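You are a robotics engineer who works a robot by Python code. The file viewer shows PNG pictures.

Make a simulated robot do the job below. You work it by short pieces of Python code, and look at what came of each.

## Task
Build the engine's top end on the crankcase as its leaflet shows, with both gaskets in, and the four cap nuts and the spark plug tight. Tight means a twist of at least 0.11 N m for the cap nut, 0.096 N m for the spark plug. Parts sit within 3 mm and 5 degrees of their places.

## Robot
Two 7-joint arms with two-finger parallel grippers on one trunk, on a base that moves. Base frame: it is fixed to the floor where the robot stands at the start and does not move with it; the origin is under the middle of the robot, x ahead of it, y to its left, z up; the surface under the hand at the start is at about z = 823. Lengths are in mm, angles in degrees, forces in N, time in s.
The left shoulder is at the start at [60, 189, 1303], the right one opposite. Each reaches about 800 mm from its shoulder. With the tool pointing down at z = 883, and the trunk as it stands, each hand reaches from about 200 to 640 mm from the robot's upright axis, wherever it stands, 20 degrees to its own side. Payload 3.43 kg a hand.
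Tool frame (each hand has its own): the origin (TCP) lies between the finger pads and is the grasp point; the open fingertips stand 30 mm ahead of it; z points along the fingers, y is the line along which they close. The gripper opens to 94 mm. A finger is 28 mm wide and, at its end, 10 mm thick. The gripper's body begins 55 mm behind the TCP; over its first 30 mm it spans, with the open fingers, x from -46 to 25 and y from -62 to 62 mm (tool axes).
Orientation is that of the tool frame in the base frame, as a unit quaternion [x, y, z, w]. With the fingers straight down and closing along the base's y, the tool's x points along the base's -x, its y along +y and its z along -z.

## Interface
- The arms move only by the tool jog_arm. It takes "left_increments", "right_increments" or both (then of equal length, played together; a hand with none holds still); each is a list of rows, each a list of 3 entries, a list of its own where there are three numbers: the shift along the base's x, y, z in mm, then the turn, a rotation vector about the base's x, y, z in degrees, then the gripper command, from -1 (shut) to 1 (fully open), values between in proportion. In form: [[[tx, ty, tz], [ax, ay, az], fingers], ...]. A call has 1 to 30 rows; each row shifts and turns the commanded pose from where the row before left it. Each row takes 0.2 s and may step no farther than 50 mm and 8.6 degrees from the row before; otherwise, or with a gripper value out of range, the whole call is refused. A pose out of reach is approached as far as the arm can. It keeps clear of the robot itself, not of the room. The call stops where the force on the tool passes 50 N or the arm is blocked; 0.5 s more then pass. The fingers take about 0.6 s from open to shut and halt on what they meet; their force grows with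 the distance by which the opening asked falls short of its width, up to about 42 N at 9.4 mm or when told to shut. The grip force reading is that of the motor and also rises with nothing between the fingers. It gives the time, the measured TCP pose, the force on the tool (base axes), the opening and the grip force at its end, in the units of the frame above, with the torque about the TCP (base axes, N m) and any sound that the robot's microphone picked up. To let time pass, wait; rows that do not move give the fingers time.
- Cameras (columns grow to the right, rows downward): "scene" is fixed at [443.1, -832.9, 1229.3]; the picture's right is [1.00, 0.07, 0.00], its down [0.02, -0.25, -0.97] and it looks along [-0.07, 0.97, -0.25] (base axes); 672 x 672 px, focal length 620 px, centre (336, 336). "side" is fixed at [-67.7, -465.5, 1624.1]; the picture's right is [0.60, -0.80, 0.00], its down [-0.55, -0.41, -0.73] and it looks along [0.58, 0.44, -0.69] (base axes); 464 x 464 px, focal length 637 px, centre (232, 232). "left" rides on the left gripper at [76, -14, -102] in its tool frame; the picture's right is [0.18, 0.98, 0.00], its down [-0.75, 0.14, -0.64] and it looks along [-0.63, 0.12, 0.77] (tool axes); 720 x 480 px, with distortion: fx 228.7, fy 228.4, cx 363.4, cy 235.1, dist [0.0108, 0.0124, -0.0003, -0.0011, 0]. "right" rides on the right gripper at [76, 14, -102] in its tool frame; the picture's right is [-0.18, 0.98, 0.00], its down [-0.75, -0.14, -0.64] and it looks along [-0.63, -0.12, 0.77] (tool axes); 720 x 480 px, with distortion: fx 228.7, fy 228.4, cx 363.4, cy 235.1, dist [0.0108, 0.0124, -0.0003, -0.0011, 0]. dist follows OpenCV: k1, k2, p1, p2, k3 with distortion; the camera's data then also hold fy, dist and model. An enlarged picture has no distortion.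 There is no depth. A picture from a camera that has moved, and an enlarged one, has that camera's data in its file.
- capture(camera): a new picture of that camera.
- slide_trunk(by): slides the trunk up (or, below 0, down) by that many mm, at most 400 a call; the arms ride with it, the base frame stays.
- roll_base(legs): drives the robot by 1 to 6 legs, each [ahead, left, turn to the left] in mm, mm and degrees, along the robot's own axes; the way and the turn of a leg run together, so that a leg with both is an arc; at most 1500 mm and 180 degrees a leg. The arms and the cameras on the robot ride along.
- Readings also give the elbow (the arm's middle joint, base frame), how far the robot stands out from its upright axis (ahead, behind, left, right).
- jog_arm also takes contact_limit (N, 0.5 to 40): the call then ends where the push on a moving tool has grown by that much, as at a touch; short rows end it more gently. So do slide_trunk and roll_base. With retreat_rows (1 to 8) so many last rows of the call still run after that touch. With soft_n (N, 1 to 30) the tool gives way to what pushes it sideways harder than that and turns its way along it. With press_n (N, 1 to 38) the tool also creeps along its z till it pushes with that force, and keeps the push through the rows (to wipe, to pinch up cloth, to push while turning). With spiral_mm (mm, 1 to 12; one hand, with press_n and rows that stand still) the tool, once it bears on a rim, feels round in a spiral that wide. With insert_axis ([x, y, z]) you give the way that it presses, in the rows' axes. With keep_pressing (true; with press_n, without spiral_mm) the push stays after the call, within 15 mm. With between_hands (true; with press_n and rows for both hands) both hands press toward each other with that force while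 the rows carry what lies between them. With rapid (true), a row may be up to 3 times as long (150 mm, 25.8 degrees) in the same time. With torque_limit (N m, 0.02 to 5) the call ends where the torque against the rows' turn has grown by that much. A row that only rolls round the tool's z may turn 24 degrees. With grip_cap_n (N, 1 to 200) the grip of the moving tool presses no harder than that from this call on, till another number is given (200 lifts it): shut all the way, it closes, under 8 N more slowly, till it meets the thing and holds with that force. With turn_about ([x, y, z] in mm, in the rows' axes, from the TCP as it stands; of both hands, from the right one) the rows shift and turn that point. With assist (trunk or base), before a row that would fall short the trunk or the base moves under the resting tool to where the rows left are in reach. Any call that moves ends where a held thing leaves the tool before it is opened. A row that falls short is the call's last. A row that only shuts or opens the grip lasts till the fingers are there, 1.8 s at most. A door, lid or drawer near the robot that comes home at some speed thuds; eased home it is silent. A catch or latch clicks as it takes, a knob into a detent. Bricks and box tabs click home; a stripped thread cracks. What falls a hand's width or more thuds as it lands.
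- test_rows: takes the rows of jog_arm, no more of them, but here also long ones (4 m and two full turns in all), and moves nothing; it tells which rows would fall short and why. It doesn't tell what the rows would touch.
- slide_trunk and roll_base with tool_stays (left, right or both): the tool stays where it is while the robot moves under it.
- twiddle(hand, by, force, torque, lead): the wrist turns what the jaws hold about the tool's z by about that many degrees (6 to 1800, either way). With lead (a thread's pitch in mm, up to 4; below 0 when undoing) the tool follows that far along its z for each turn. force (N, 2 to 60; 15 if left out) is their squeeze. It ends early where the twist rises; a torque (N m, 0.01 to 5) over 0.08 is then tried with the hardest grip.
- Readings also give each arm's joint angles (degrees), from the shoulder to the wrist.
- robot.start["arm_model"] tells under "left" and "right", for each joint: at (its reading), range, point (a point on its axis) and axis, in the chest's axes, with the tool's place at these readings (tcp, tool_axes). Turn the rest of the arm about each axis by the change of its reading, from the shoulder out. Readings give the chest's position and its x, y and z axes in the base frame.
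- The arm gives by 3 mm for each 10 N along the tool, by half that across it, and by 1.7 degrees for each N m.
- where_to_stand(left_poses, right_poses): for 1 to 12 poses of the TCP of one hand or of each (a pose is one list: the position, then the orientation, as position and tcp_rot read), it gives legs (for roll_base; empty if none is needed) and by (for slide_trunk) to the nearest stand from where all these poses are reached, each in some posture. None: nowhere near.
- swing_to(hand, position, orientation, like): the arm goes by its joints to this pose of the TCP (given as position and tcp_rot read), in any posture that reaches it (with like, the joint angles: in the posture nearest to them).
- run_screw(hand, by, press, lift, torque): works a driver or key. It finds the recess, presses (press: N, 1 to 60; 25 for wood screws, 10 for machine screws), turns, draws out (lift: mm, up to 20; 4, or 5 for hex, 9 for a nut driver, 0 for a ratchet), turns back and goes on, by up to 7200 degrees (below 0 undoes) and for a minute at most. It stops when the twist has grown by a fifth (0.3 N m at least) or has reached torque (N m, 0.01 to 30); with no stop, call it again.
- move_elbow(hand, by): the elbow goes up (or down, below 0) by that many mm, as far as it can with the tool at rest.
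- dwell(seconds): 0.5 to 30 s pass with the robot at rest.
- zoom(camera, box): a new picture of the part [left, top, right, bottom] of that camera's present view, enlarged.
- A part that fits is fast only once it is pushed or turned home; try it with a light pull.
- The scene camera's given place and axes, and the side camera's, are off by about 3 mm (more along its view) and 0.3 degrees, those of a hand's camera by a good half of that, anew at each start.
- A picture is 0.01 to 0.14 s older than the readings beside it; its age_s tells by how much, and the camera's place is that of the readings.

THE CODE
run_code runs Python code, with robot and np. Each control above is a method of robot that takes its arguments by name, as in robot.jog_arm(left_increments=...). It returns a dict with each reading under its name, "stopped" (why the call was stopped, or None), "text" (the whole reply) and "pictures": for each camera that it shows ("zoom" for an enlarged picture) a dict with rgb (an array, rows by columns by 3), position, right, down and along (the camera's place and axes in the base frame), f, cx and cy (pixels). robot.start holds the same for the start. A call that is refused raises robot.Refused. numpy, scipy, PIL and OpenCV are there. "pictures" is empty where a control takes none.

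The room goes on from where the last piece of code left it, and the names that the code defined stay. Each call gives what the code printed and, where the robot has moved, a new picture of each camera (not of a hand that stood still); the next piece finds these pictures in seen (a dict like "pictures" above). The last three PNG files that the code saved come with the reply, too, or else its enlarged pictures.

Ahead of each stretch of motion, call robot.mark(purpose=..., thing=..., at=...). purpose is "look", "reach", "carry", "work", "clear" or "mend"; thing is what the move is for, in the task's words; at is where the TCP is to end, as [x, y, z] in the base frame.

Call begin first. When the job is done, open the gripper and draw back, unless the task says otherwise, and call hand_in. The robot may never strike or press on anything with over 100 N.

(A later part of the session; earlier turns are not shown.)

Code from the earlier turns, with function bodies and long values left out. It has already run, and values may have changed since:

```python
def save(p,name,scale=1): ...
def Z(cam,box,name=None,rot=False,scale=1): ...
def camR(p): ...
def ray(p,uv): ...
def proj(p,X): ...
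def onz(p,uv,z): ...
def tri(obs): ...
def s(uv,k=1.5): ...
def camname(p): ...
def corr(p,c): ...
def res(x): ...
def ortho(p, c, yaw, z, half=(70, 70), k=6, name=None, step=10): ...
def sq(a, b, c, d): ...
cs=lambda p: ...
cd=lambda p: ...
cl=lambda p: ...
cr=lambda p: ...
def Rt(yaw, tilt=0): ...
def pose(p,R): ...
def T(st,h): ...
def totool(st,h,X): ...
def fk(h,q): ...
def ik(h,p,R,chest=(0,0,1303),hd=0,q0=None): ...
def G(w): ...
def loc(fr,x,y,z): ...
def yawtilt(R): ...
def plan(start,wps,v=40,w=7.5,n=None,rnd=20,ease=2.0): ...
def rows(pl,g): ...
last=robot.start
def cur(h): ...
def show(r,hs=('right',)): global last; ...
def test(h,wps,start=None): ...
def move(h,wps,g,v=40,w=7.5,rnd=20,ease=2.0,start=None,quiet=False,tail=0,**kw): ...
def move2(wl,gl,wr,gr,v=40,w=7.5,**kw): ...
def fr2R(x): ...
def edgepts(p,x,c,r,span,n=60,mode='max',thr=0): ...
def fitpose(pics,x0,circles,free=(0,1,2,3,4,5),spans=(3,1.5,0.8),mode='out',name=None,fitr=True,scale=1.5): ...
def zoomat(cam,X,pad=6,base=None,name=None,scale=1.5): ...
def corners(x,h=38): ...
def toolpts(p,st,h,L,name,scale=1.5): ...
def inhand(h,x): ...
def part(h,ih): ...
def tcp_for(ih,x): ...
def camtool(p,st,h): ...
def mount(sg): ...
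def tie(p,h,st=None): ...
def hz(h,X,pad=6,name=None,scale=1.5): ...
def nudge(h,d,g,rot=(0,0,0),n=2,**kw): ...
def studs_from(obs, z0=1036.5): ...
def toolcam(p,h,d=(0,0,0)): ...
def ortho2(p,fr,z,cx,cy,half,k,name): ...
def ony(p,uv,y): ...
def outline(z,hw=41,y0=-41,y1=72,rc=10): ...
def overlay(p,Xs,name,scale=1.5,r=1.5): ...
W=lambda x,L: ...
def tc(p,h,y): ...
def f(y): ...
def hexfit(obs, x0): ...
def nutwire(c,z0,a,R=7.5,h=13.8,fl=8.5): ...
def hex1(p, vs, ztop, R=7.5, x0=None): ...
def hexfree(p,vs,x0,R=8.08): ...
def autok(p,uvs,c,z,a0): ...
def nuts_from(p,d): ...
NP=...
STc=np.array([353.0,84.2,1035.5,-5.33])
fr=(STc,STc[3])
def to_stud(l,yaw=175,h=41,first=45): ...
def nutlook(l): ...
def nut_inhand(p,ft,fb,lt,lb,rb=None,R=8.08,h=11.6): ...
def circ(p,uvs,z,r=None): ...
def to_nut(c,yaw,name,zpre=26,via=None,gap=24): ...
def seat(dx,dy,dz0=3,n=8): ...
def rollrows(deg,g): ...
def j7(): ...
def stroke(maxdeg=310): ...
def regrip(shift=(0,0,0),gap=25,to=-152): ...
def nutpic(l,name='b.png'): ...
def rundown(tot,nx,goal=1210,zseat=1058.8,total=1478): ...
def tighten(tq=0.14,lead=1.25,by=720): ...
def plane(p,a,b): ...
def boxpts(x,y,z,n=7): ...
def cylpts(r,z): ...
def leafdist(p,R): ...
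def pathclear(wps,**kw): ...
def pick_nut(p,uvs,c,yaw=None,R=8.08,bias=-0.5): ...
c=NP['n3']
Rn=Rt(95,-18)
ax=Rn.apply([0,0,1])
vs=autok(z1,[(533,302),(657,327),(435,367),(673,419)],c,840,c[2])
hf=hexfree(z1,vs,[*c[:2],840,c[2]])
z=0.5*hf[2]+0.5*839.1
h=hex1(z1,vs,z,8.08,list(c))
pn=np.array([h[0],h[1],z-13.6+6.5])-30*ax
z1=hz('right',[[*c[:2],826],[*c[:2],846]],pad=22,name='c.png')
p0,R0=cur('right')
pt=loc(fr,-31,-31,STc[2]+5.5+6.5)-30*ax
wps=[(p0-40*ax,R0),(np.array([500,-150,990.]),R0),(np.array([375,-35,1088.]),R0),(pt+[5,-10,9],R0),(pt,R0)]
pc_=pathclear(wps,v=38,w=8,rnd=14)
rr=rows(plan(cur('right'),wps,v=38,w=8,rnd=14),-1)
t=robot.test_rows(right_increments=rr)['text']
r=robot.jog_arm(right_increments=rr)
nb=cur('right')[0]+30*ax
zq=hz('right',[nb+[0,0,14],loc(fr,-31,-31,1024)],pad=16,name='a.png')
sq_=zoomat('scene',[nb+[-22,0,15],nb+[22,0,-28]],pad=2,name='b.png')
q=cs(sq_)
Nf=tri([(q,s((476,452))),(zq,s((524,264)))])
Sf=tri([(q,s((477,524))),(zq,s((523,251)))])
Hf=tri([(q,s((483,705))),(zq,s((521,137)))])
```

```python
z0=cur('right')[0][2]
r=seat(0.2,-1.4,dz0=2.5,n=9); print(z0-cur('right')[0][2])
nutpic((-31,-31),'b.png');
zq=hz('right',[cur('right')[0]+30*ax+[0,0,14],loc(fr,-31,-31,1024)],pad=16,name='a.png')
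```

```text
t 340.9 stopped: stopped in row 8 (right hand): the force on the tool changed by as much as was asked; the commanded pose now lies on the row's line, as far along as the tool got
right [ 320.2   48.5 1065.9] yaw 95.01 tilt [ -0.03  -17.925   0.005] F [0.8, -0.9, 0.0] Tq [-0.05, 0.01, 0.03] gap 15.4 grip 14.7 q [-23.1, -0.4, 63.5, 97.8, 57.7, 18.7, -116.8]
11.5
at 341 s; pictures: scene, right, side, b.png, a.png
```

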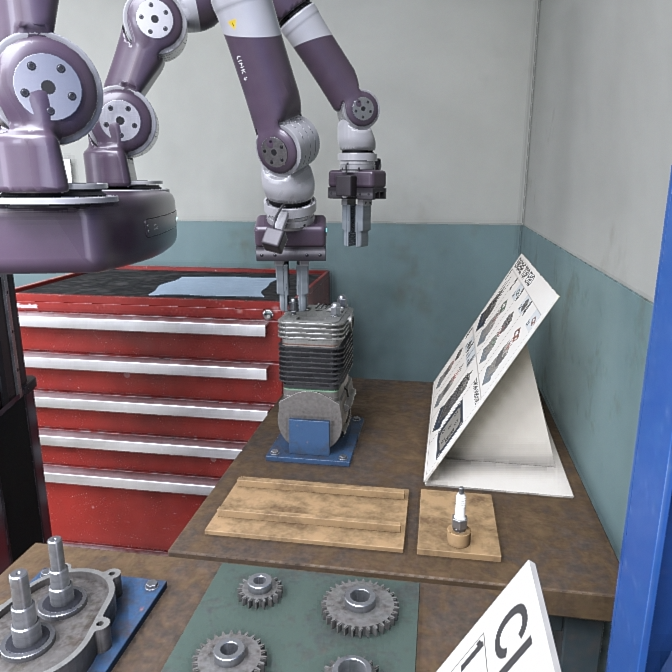

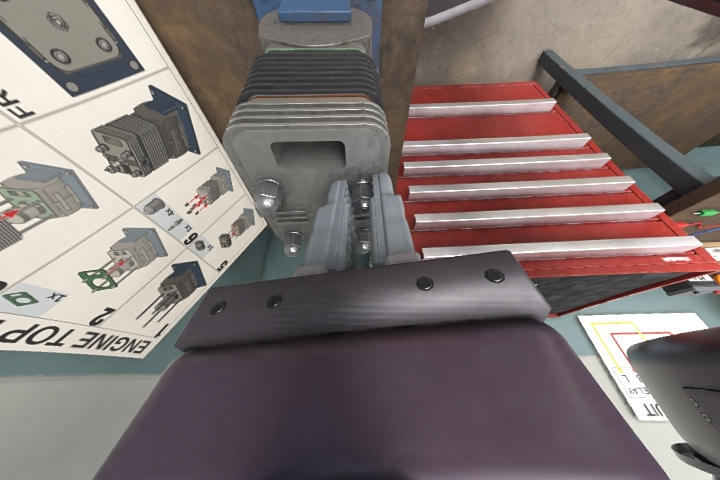

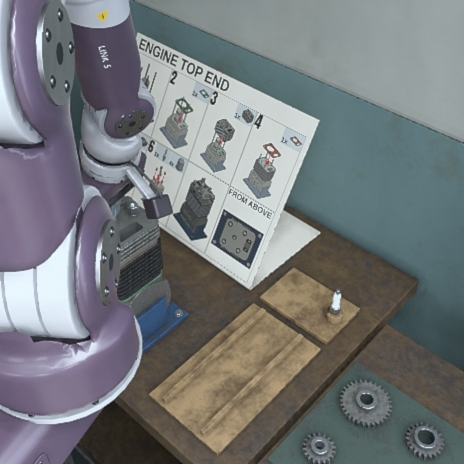

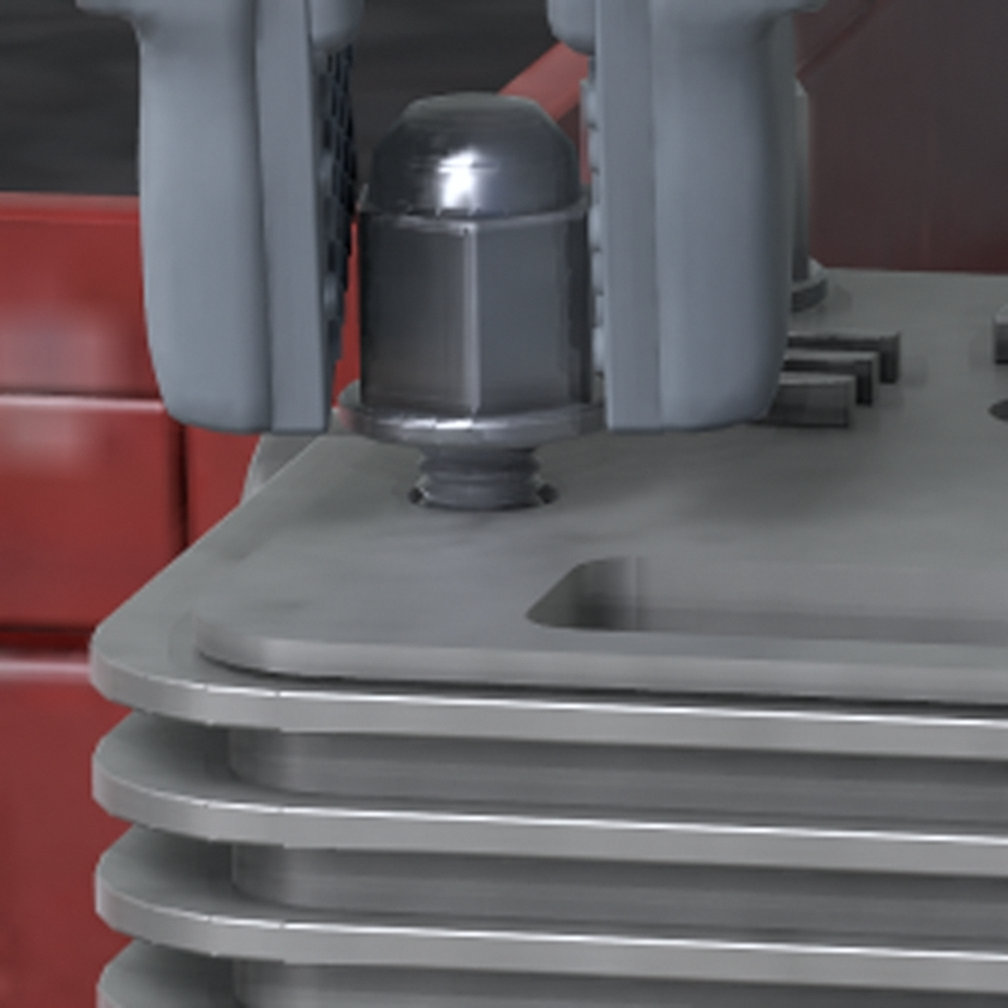

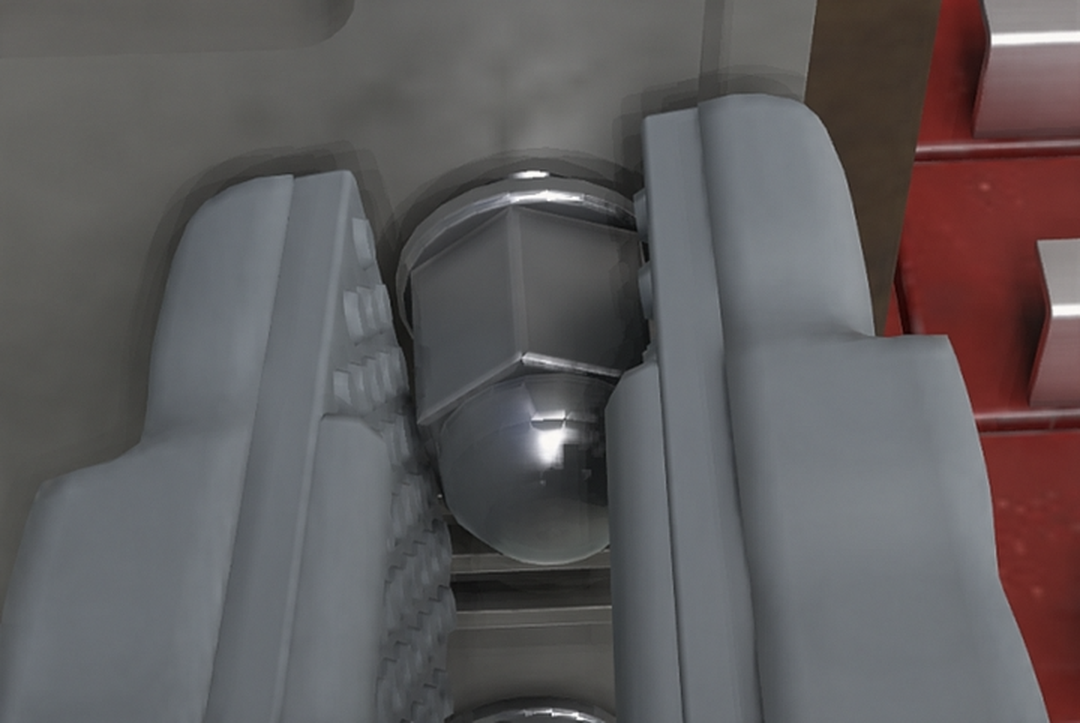

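```python
p0,R0=cur('right'); tip0=p0+30*R0.apply([0,0,1]); tip1=np.array([319.4,57.2,1034.6]); print(tip0)
n=14; u=np.r_[0,np.cumsum(np.minimum(1,np.minimum(np.arange(n)+.5,n-np.arange(n)-.5)/1.5))]; u/=u[-1]
Rs=[R0]+[Rt(95+90*t,-18*(1-min(1,t*1.2))) for t in u[1:]]; Ps=[tip0+(tip1-tip0)*t-30*R.apply([0,0,1]) for t,R in zip(u,Rs)]
rr=[[[0,0,0],[0,0,0],G(26)]]+[[list(map(float,Ps[i+1]-Ps[i])),list(map(float,np.degrees((Rs[i+1]*Rs[i].inv()).as_rotvec()))),G(26)] for i in range(n)]
print(max(np.linalg.norm(a[1]) for a in rr)); t=robot.test_rows(right_increments=rr)['text']; print(t); assert 'every' in t
robot.mark(purpose='work',thing='screw the fourth cap nut tight',at=[319.4,57.,1060.])
r=robot.jog_arm(right_increments=rr); show(r)
nutpic((-31,-31),'b.png'); p,R=cur('right')
zq=hz('right',[p+[0,0,-15],p+[0,0,-36]],pad=20); overlay(zq,[nutwire(p[:2],p[2]-35.3,275,8.08)],'a.png')
```

```text
[ 319.378   57.697 1037.356]
7.3067748929991705
every row is in reach
t 344.9 stopped: None
right [ 318.2   56.9 1063.9] yaw -174.96 tilt [0. 0. 0.] F [0.3, -0.5, -0.2] Tq [0.0, -0.01, 0.01] gap 26.3 grip 0.0 q [-34.7, 11.9, 48.4, 98.4, 0.0, 21.1, -140.3]
at 345 s; pictures: scene, right, side, b.png, a.png
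```

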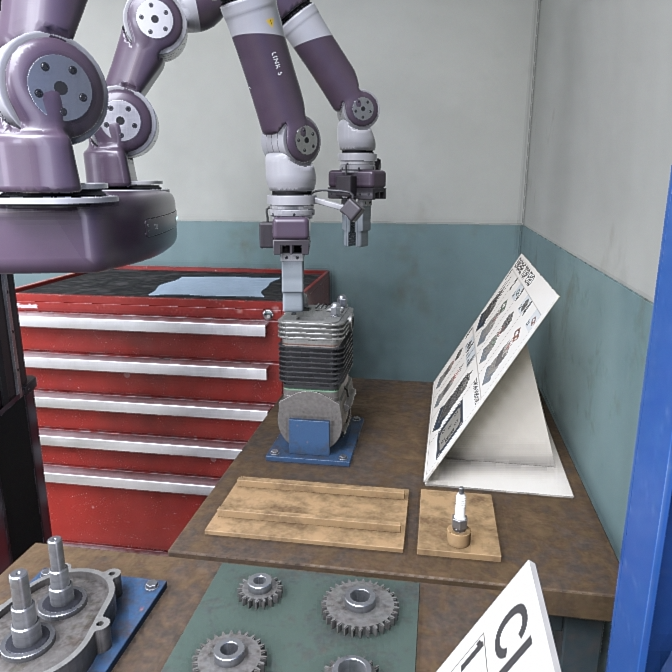

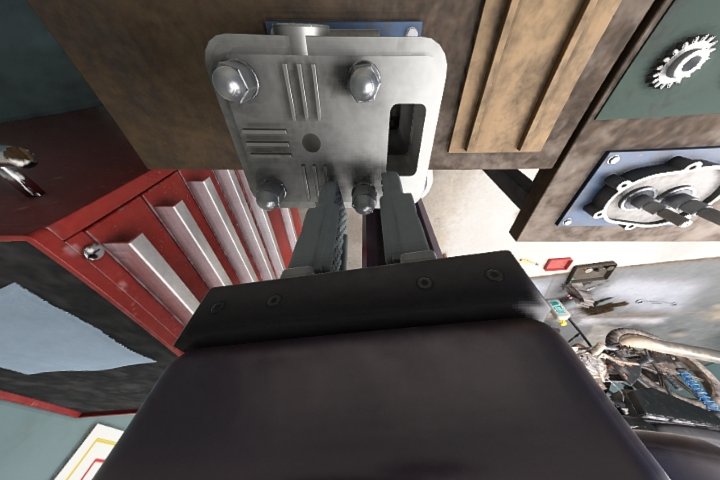

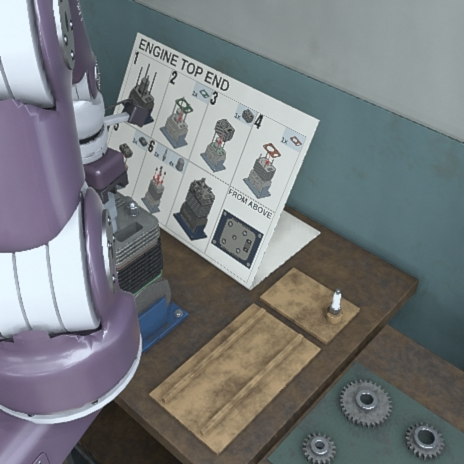

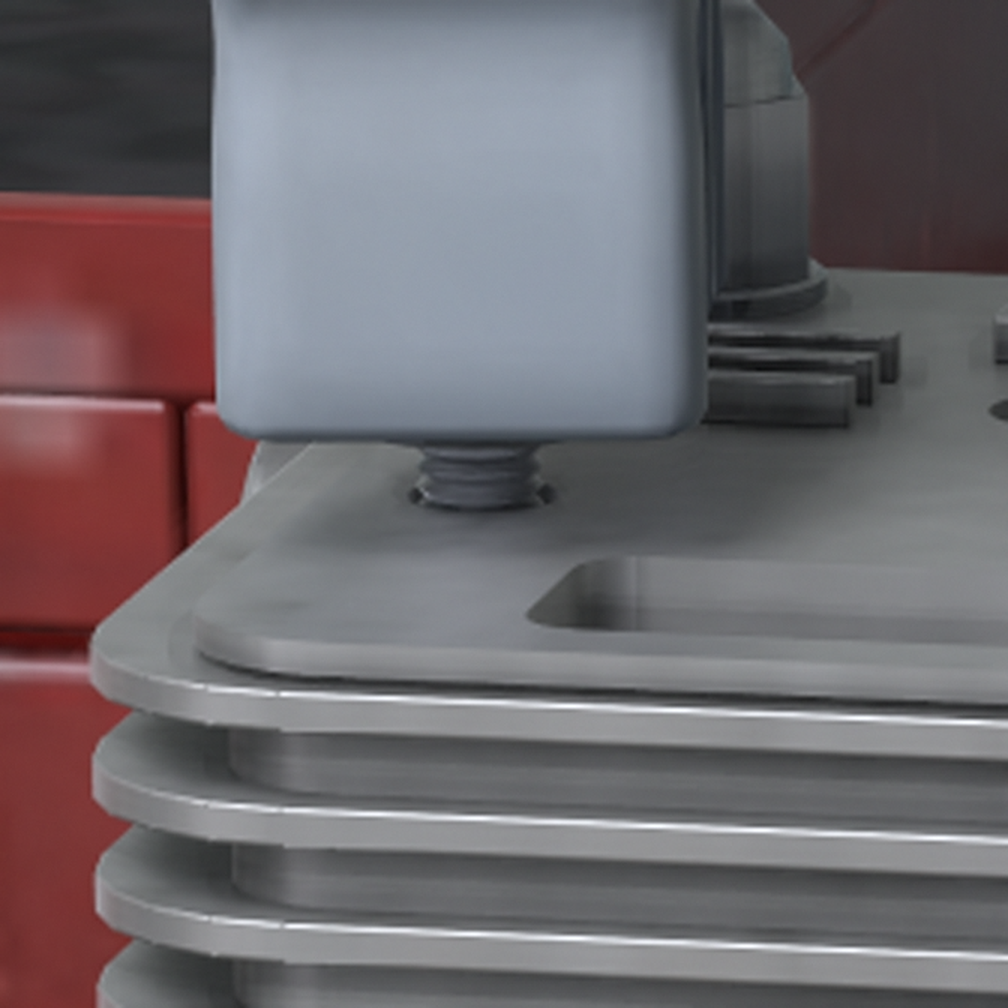

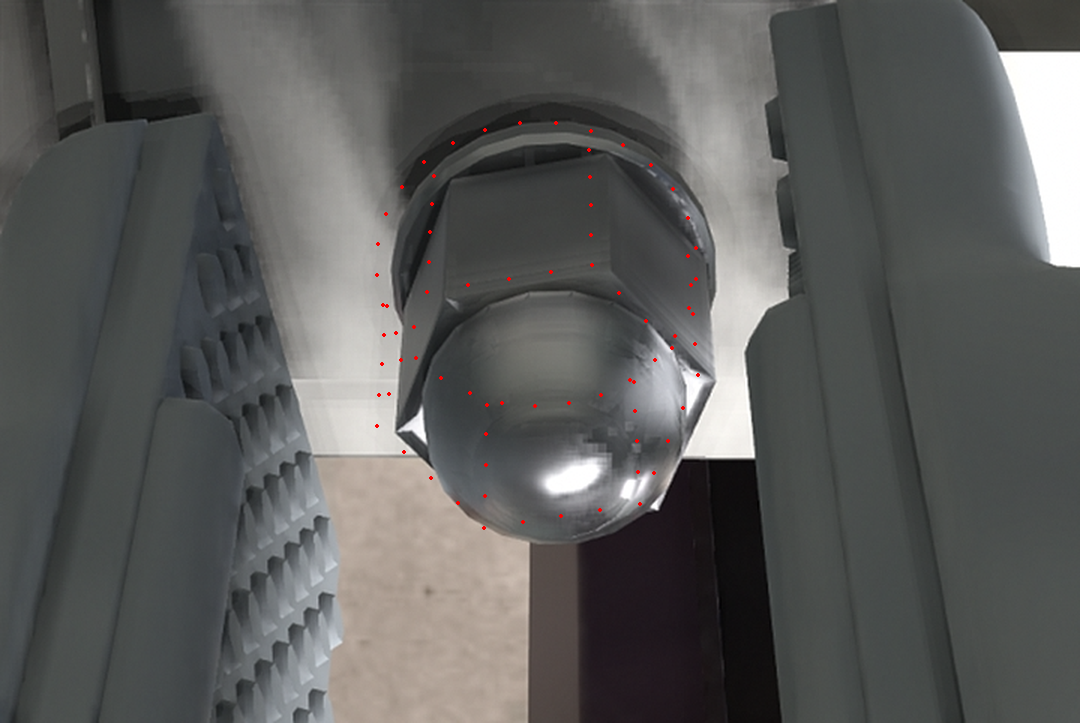

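```python
r=robot.jog_arm(right_increments=[[[-0.1,-0.9,0],[0,0,0],G(20)],[[0,0,0],[0,0,0],-1]],grip_cap_n=18); show(r)
assert 12.5<r['right_finger_gap']<17
tot,r=stroke(); print(tot)
nutpic((-31,-31),'a.png');
```

```text
t 346.3 stopped: None
right [ 319.2   55.9 1064.5] yaw -174.96 tilt [-0.109 -0.12   0.   ] F [-0.1, 2.1, 0.5] Tq [0.06, -0.02, 0.02] gap 13.5 grip 17.5 q [-34.4, 12.0, 48.4, 98.5, 0.1, 21.2, -140.6]
t 349.6 stopped: None
right [ 319.    55.2 1062.3] yaw -113.99 tilt [0. 0. 0.] F [-0.3, 2.8, 1.5] Tq [0.02, -0.03, -0.01] gap 13.5 grip 17.7 q [-34.4, 13.4, 46.4, 100.0, 0.1, 20.2, 158.5]
298.6
at 350 s; pictures: scene, right, side, a.png
```

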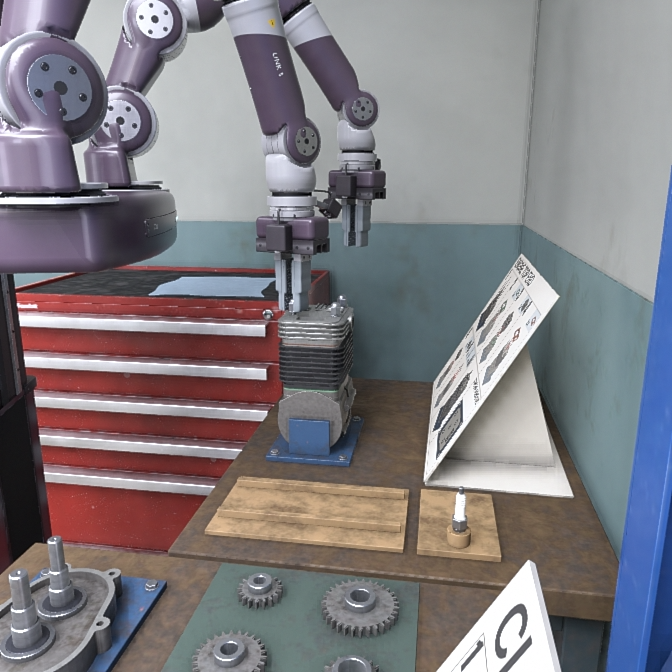

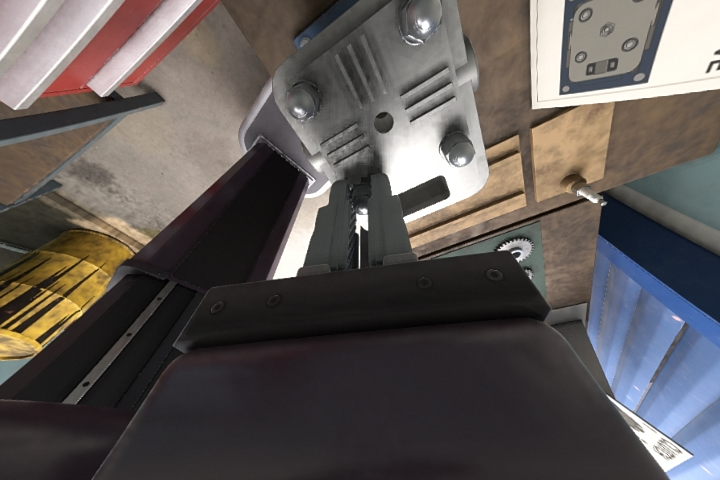

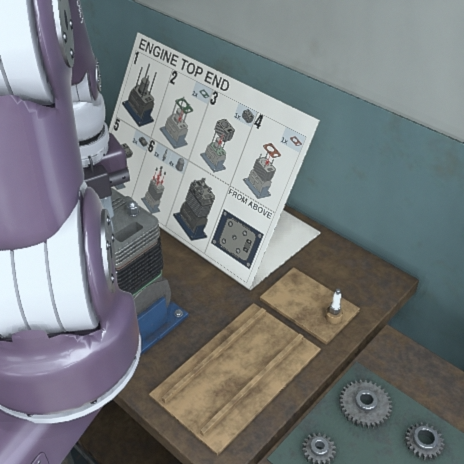

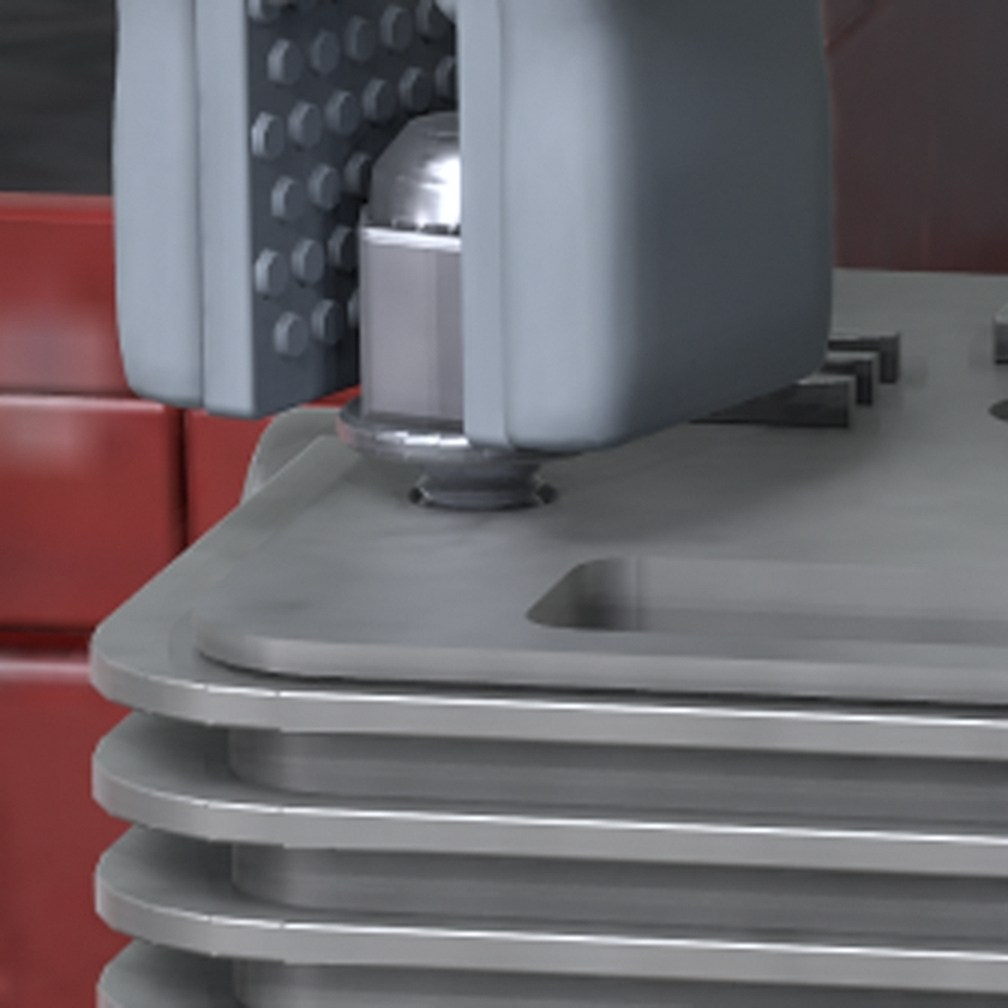

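```python
print(tot)
show(last,['right']) if False else None
print(last['text'])
```

```text
298.6
time_s: 349.6
left_position: [400.7, 316.3, 1128.2]
left_tcp_rot: [0.866, 0.5, -0.003, -0.003]
left_wrist_force: [-0.6, 0.8, -0.2]
left_ft_torque: [0.0, 0.0, -0.02]
left_finger_gap: 14.7
left_finger_force: 0.1
left_joint angles: [6.4, 22.6, 25.9, 95.1, -0.5, 36.6, -136.2]
left_elbow: [220.9, 262.6, 1532.4]
right_position: [319.0, 55.2, 1062.3]
right_tcp_rot: [0.839, 0.545, 0.0, 0.0]
right_wrist_force: [-0.3, 2.8, 1.5]
right_ft_torque: [0.02, -0.03, -0.01]
right_finger_gap: 13.5
right_finger_force: 17.7
right_joint angles: [-34.4, 13.4, 46.4, 100.0, 0.1, 20.2, 158.5]
right_elbow: [232.7, -32.9, 1510.8]
right joints allow a turn about the tool's z of: [10.0, -330.0]
trunk travel left (down, up): [-878.0, 112.0]
robot x, y, heading: [0.8, 2.8, 10.2]
stands out: [510.0, 253.0, 329.0, 278.0]
chest position: [1.2, 9.0, 1306.0]
chest axes: [[0.9844, 0.176, -0.0013], [-0.176, 0.9844, -0.0013], [0.0011, 0.0015, 1.0]]
stops so far: 1
at 350 s; pictures: none, as the robot has not moved
```

```python
robot.mark(purpose='work',thing='fourth cap nut',at=[319.3,56.0,1059.0])
tot=rundown(tot,0.0,zseat=1059.3); print(tot)
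if not last['stopped']:
    r=tighten()
```

```text
t 354.4 stopped: None
right [ 319.1   55.3 1062.3] yaw -163.09 tilt [-0.08  -0.244  0.   ] F [-0.8, 3.2, 2.0] Tq [0.03, 0.06, -0.03] gap 14.7 grip 15.2 q [-34.4, 15.0, 43.8, 101.5, 0.4, 19.8, -152.8]
t 357.8 stopped: None
right [ 318.9   55.7 1062.1] yaw -113.16 tilt [0.254 0.031 0.   ] F [1.3, 1.1, 2.6] Tq [0.03, -0.06, 0.04] gap 13.5 grip 15.5 q [-34.3, 15.7, 43.0, 102.2, 0.9, 19.2, 156.7]
t 362.6 stopped: None
right [ 319.    56.  1061.6] yaw -164.37 tilt [0.113 0.016 0.   ] F [-0.4, 0.5, -0.1] Tq [0.03, 0.05, -0.03] gap 14.5 grip 15.1 q [-34.4, 16.5, 41.7, 103.2, 0.6, 18.5, -151.6]
t 366.1 stopped: None
right [ 318.7   56.1 1059.7] yaw -114.34 tilt [0.193 0.124 0.   ] F [-0.8, 2.7, 1.8] Tq [0.05, -0.04, 0.04] gap 13.4 grip 15.8 q [-34.3, 17.2, 41.0, 103.5, 0.9, 18.2, 157.8]
t 371.0 stopped: None
right [ 318.4   56.  1060.2] yaw -164.49 tilt [ 0.046 -0.341 -0.   ] F [0.0, 0.8, 1.7] Tq [0.03, -0.03, -0.04] gap 14.3 grip 15.1 q [-34.5, 17.8, 39.9, 104.1, 0.4, 18.4, -151.4]
t 374.3 stopped: None
right [ 320.1   56.4 1058.4] yaw -96.32 tilt [0.085 0.076 0.   ] F [0.2, 0.9, 2.8] Tq [0.07, -0.04, 0.0] gap 13.4 grip 16.5 q [-34.4, 18.1, 39.7, 104.4, 0.2, 17.7, 140.7]
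1210.0
t 403.2 stopped: the twist at the wrist rose to the torque asked for
right [ 320.    56.7 1058.4] yaw 43.94 tilt [-0.067  1.085 -0.001] F [0.3, 0.7, 0.1] Tq [0.03, 0.0, 0.01] gap 22.8 grip 0.0 q [-34.6, 18.4, 39.6, 103.6, -0.1, 19.2, 0.7]
['fingers rolled: 244.0', 'strokes: 4']
at 403 s; pictures: scene, right, side
```

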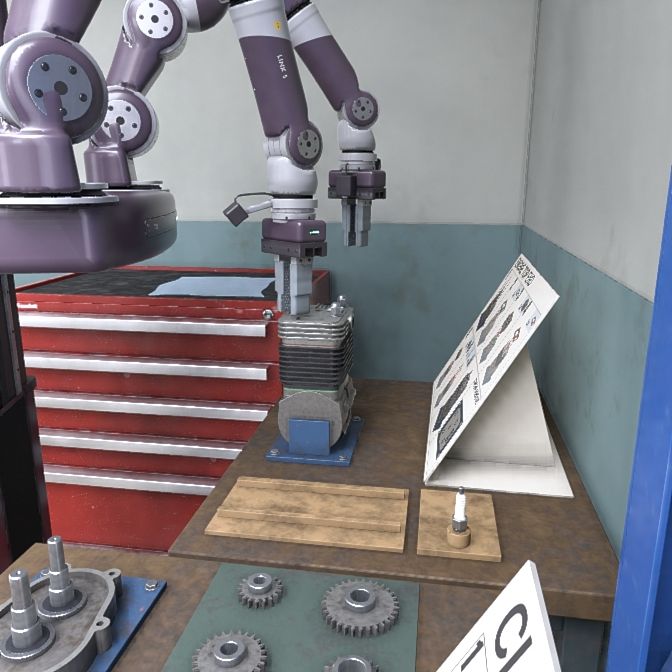

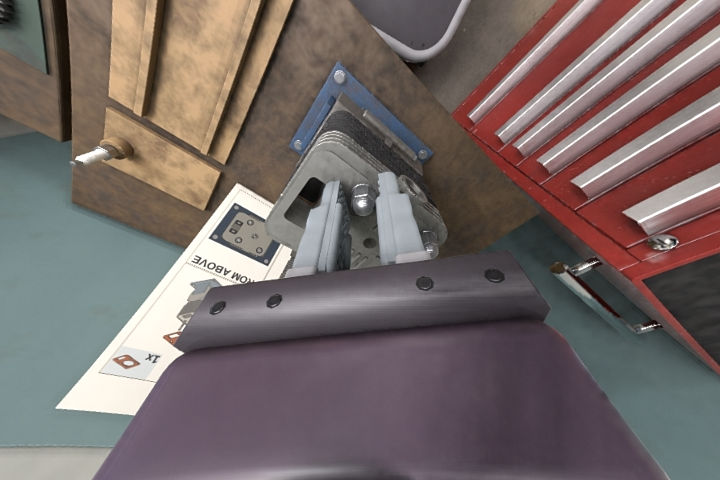

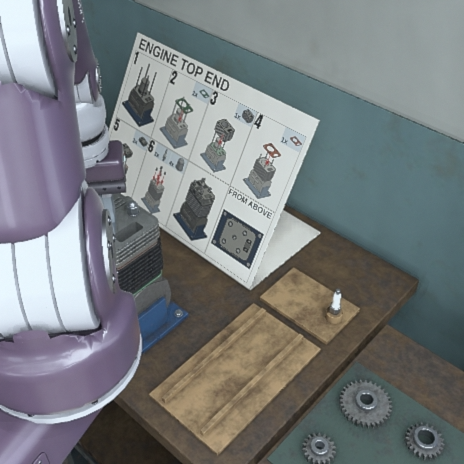

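```python
PC=loc(fr,31,-31,1035); print(PC)
box=np.array([loc(fr,x,y,z) for x in (-45,45) for y in (-45,45) for z in (1015,1050)])
a=zoomat('scene',box,3,name='all_s.png')
b=zoomat('scene',np.array([PC+[dx,0,dz] for dx in (-14,14) for dz in (-14,14)]),1,name='c_s.png')
```

```text
[ 380.986   50.454 1035.   ]
at 403 s; pictures: all_s.png, c_s.png
```

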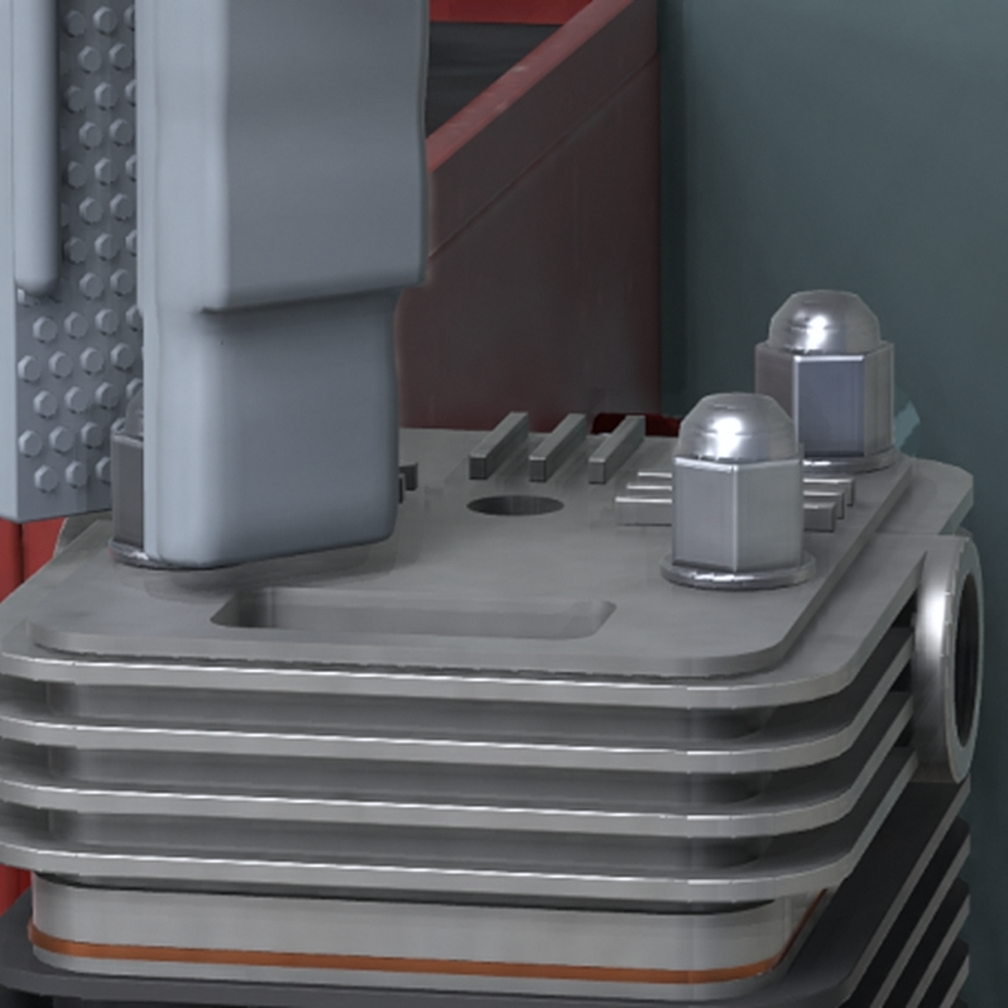

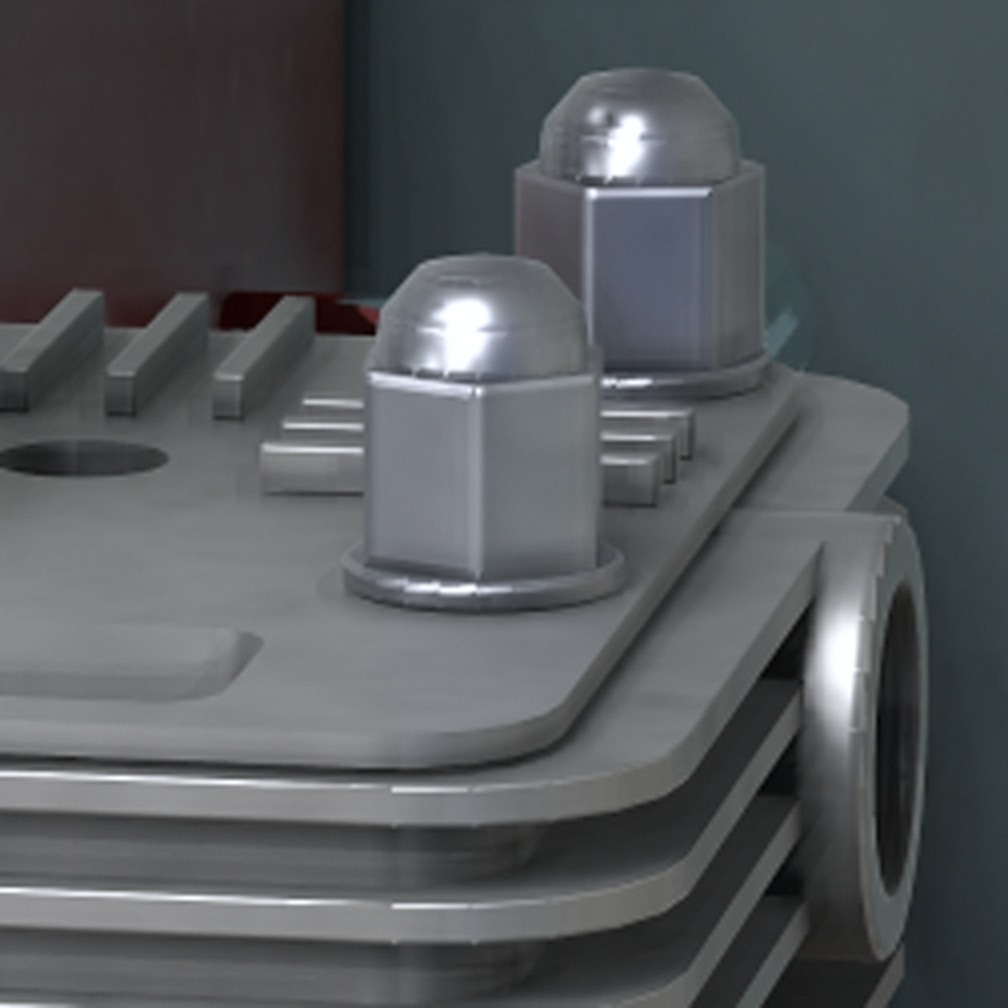

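```python
p0,R0=cur('right')
pt=np.array([381.2,50.6,1059.3])
robot.mark(purpose='reach',thing='first cap nut (second pass)',at=[float(v) for v in pt])
r=move('right',[(np.r_[p0[:2],1086.],Rt(44)),(np.r_[pt[:2],1086.],Rt(61.5)),(pt,Rt(61.5))],G(24),v=22,w=6,rnd=7)
zq,zw,sq_=nutlook((31,-31))
```

```text
t 405.3 stopped: None
right [ 380.5   49.  1060.1] yaw 61.59 tilt [ 0.216 -0.138 -0.   ] F [-0.4, 0.5, 1.0] Tq [-0.03, 0.02, 0.0] gap 23.8 grip 0.0 q [-27.0, 23.9, 36.4, 96.3, 0.1, 23.1, -24.6]
at 405 s; pictures: scene, right, side, a.png, b.png
```

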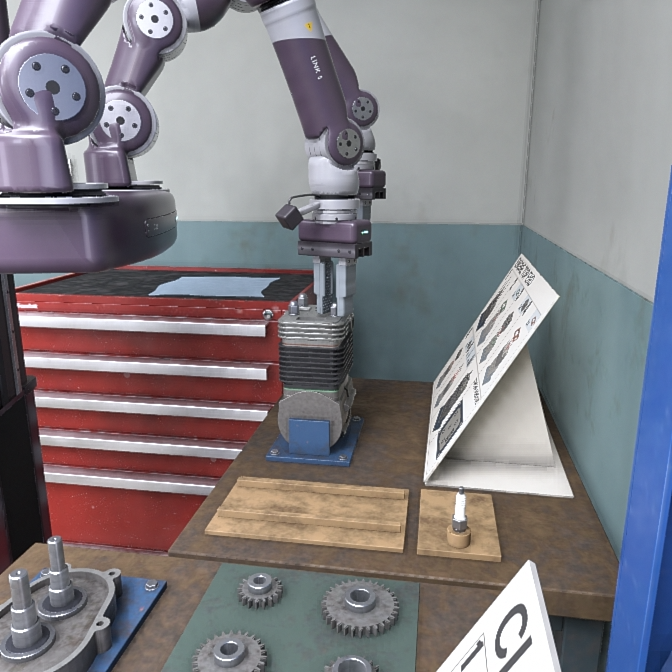

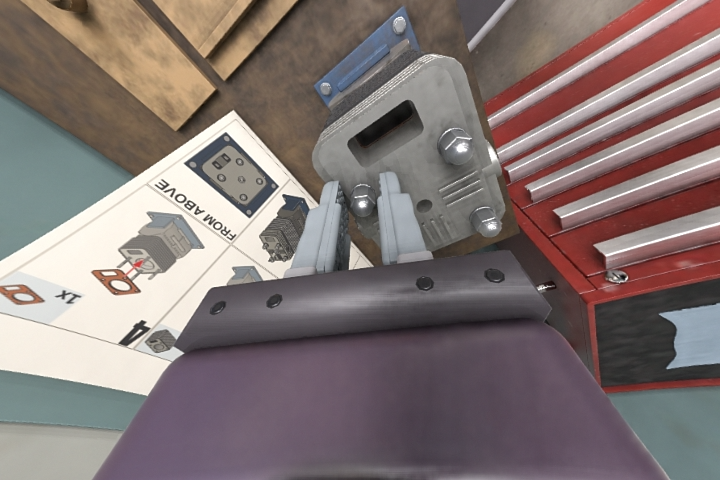

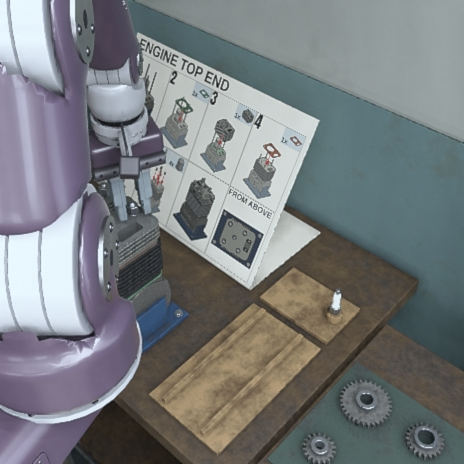

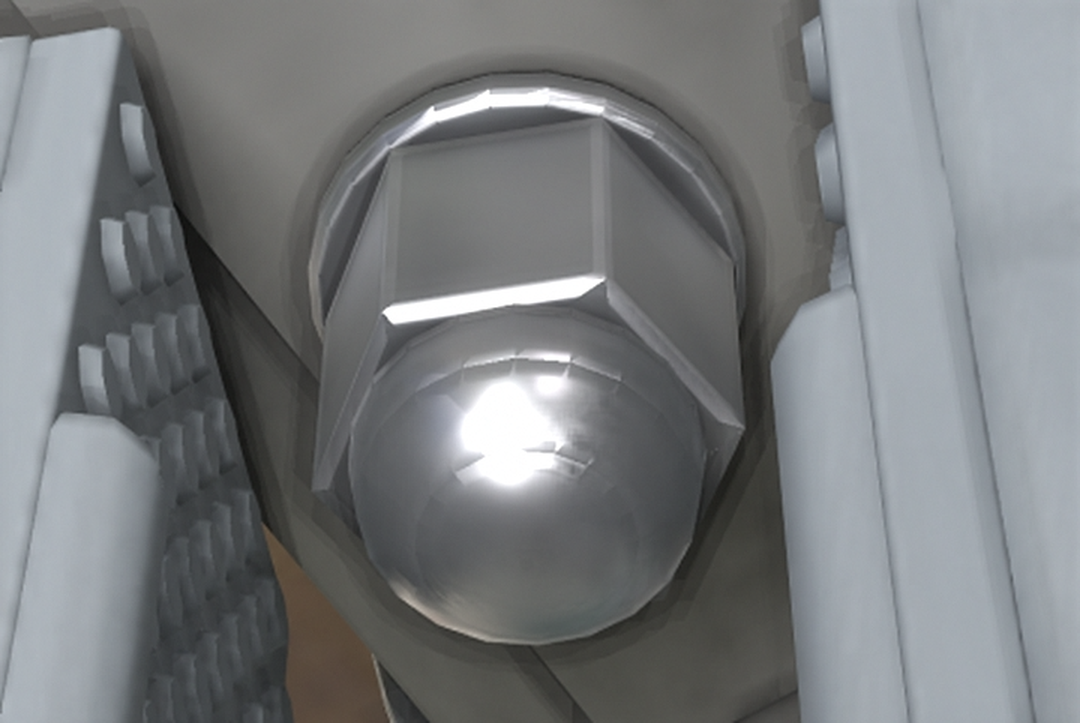

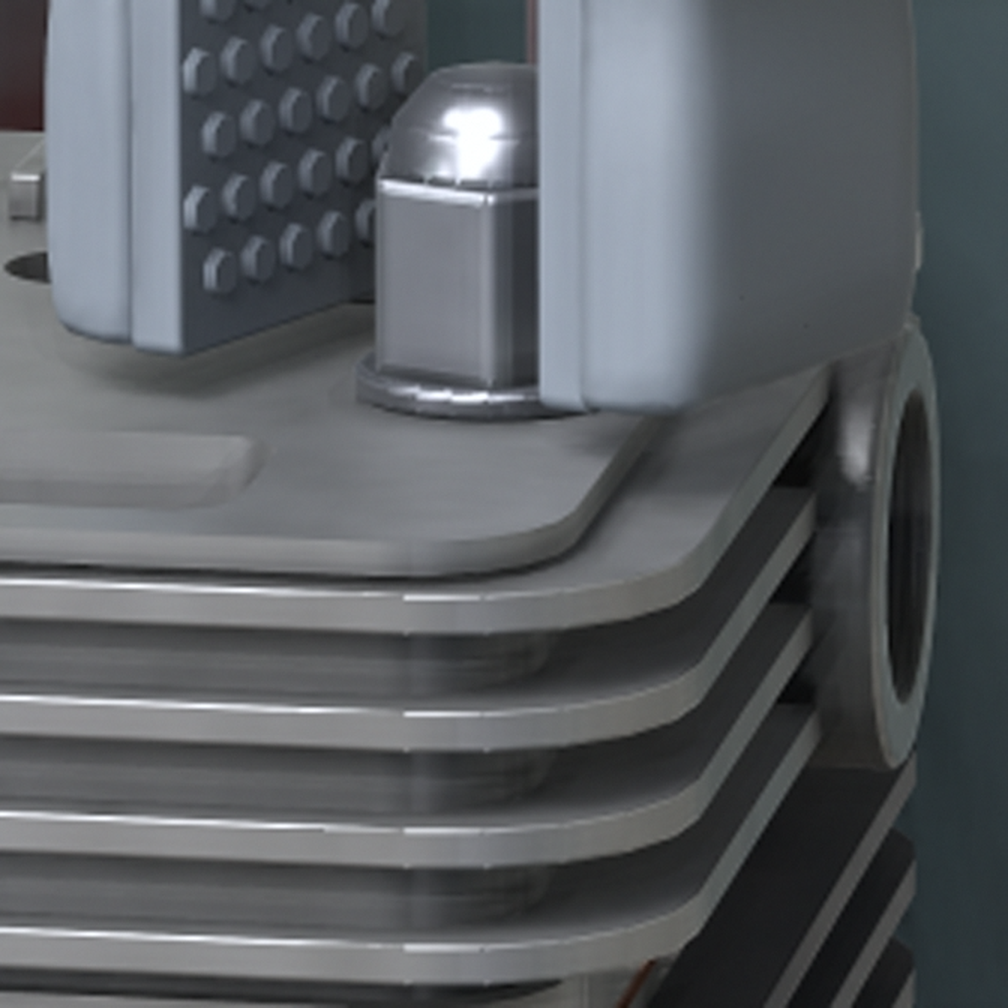

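```python
p,R=cur('right')
vs=[(s((385,318)),0),(s((605,280)),1),(s((745,425)),2),(s((314,490)),-1)]
for sign in (1,-1):
    try:
        x=hexfree(zq,[(uv,sign*k) for uv,k in vs],[381,50,1038,211 if sign==1 else 271],R=7.5)
        print(sign,x, 'rel tool',R.inv().apply(np.r_[x[:3]]-p))
    except Exception as e: print(e)
```

```text
hexfree [401.768  72.699 979.004 387.539] res px 98.96189352826696
1 [401.768  72.699 979.004 387.539] rel tool [-30.767  -7.127  81.198]
hexfree [ 378.372   46.443 1046.276  271.303] res px 2.2331010985681985
-1 [ 378.372   46.443 1046.276  271.303] rel tool [ 3.295  0.707 13.814]
at 405 s; pictures: none, as the robot has not moved
```

```python
robot.mark(purpose='work',thing='first cap nut (second pass)',at=[381.2,50.6,1059.3])
r=nudge('right',[0.5,1.2,-0.5],G(21),n=2)
r=tighten(by=180)
pc2=nutpic((31,-31),'b.png')
```

```text
t 406.2 stopped: None
right [ 382.1   50.6 1060.1] yaw 61.59 tilt [ 0.117 -0.197 -0.   ] F [0.6, 0.3, 0.2] Tq [-0.01, 0.0, 0.01] gap 20.7 grip 0.1 q [-27.0, 24.2, 36.3, 95.9, 0.0, 23.3, -24.5]
t 415.9 stopped: the twist at the wrist rose to the torque asked for
right [ 380.7   48.8 1059.6] yaw 52.98 tilt [-0.103 -0.051  0.   ] F [0.2, 0.6, -0.3] Tq [0.01, 0.01, -0.02] gap 22.6 grip 0.0 q [-26.9, 24.0, 36.2, 96.2, 0.4, 23.5, -16.2]
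['fingers rolled: 2.0', 'strokes: 2']
at 416 s; pictures: scene, right, side, b.png
```

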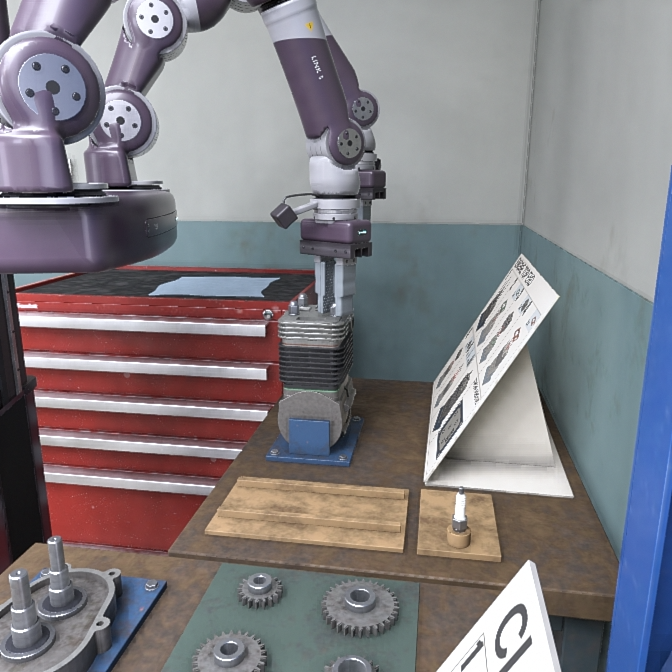

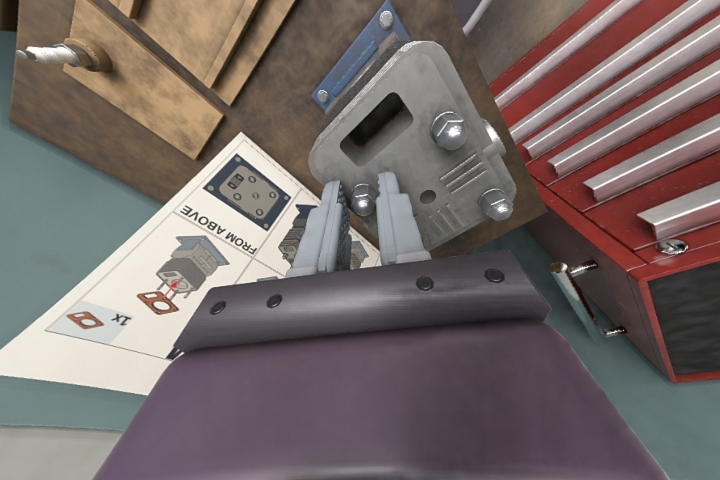

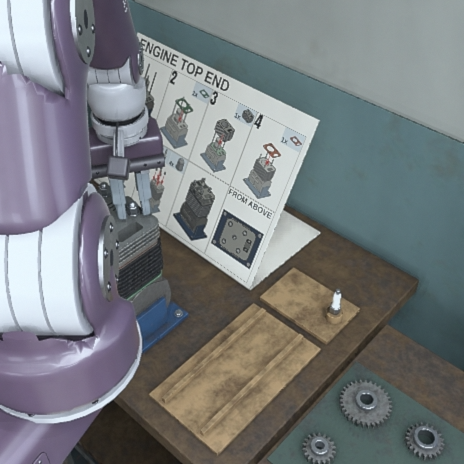

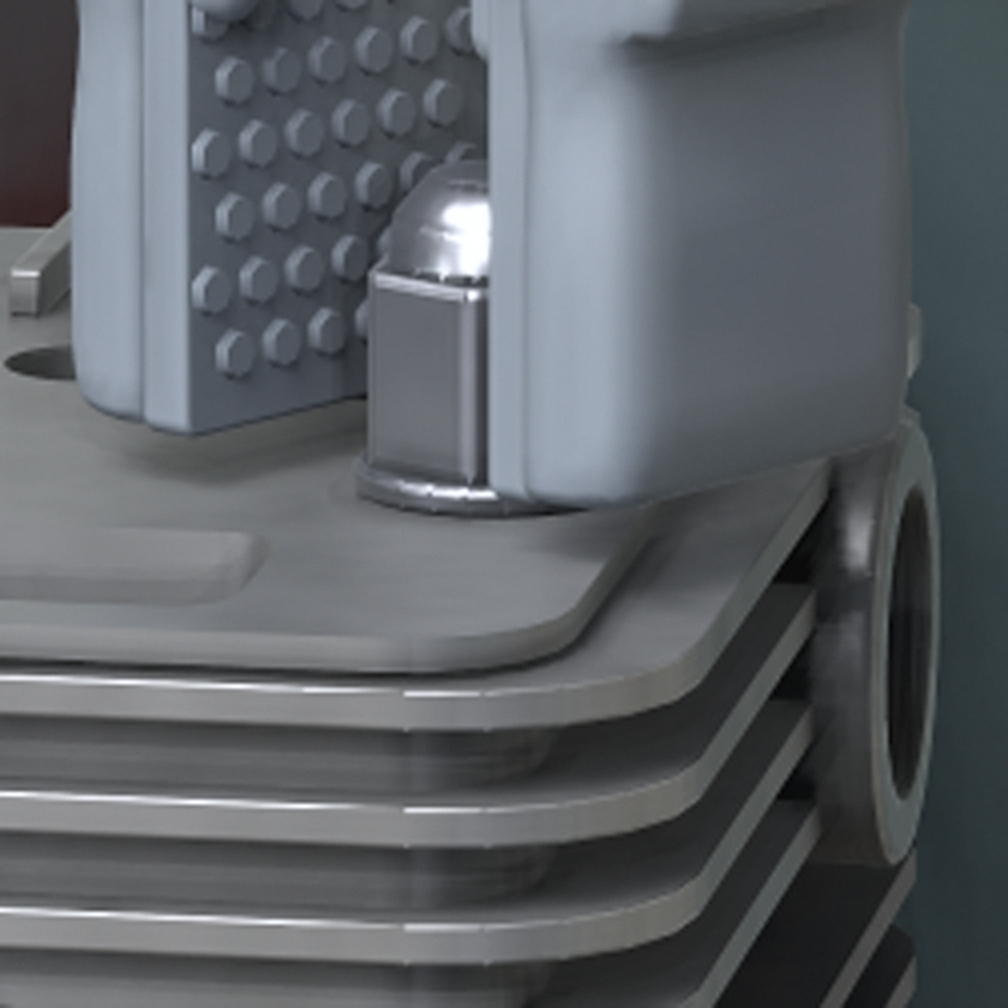

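```python
pc=np.array([536.5,-207.2])
X=np.array([[pc[0]+dx,pc[1]+dy,z] for dx in (-16,16) for dy in (-16,16) for z in (826,898)])
ps=zoomat('scene',X,2,name='a.png'); pdv=zoomat('side',X,2,name='b.png')
ax=np.array([[*pc,z] for z in np.arange(830,896,4)])
hexw=np.array([[pc[0]+9.24*np.cos(np.radians(268+60*k)),pc[1]+9.24*np.sin(np.radians(268+60*k)),z] for k in range(6) for z in (847.7,858.2)])
overlay(cs(ps),[ax,hexw],'a.png'); overlay(cd(pdv),[ax,hexw],'b.png')
```

```text
at 416 s; pictures: a.png, b.png
```

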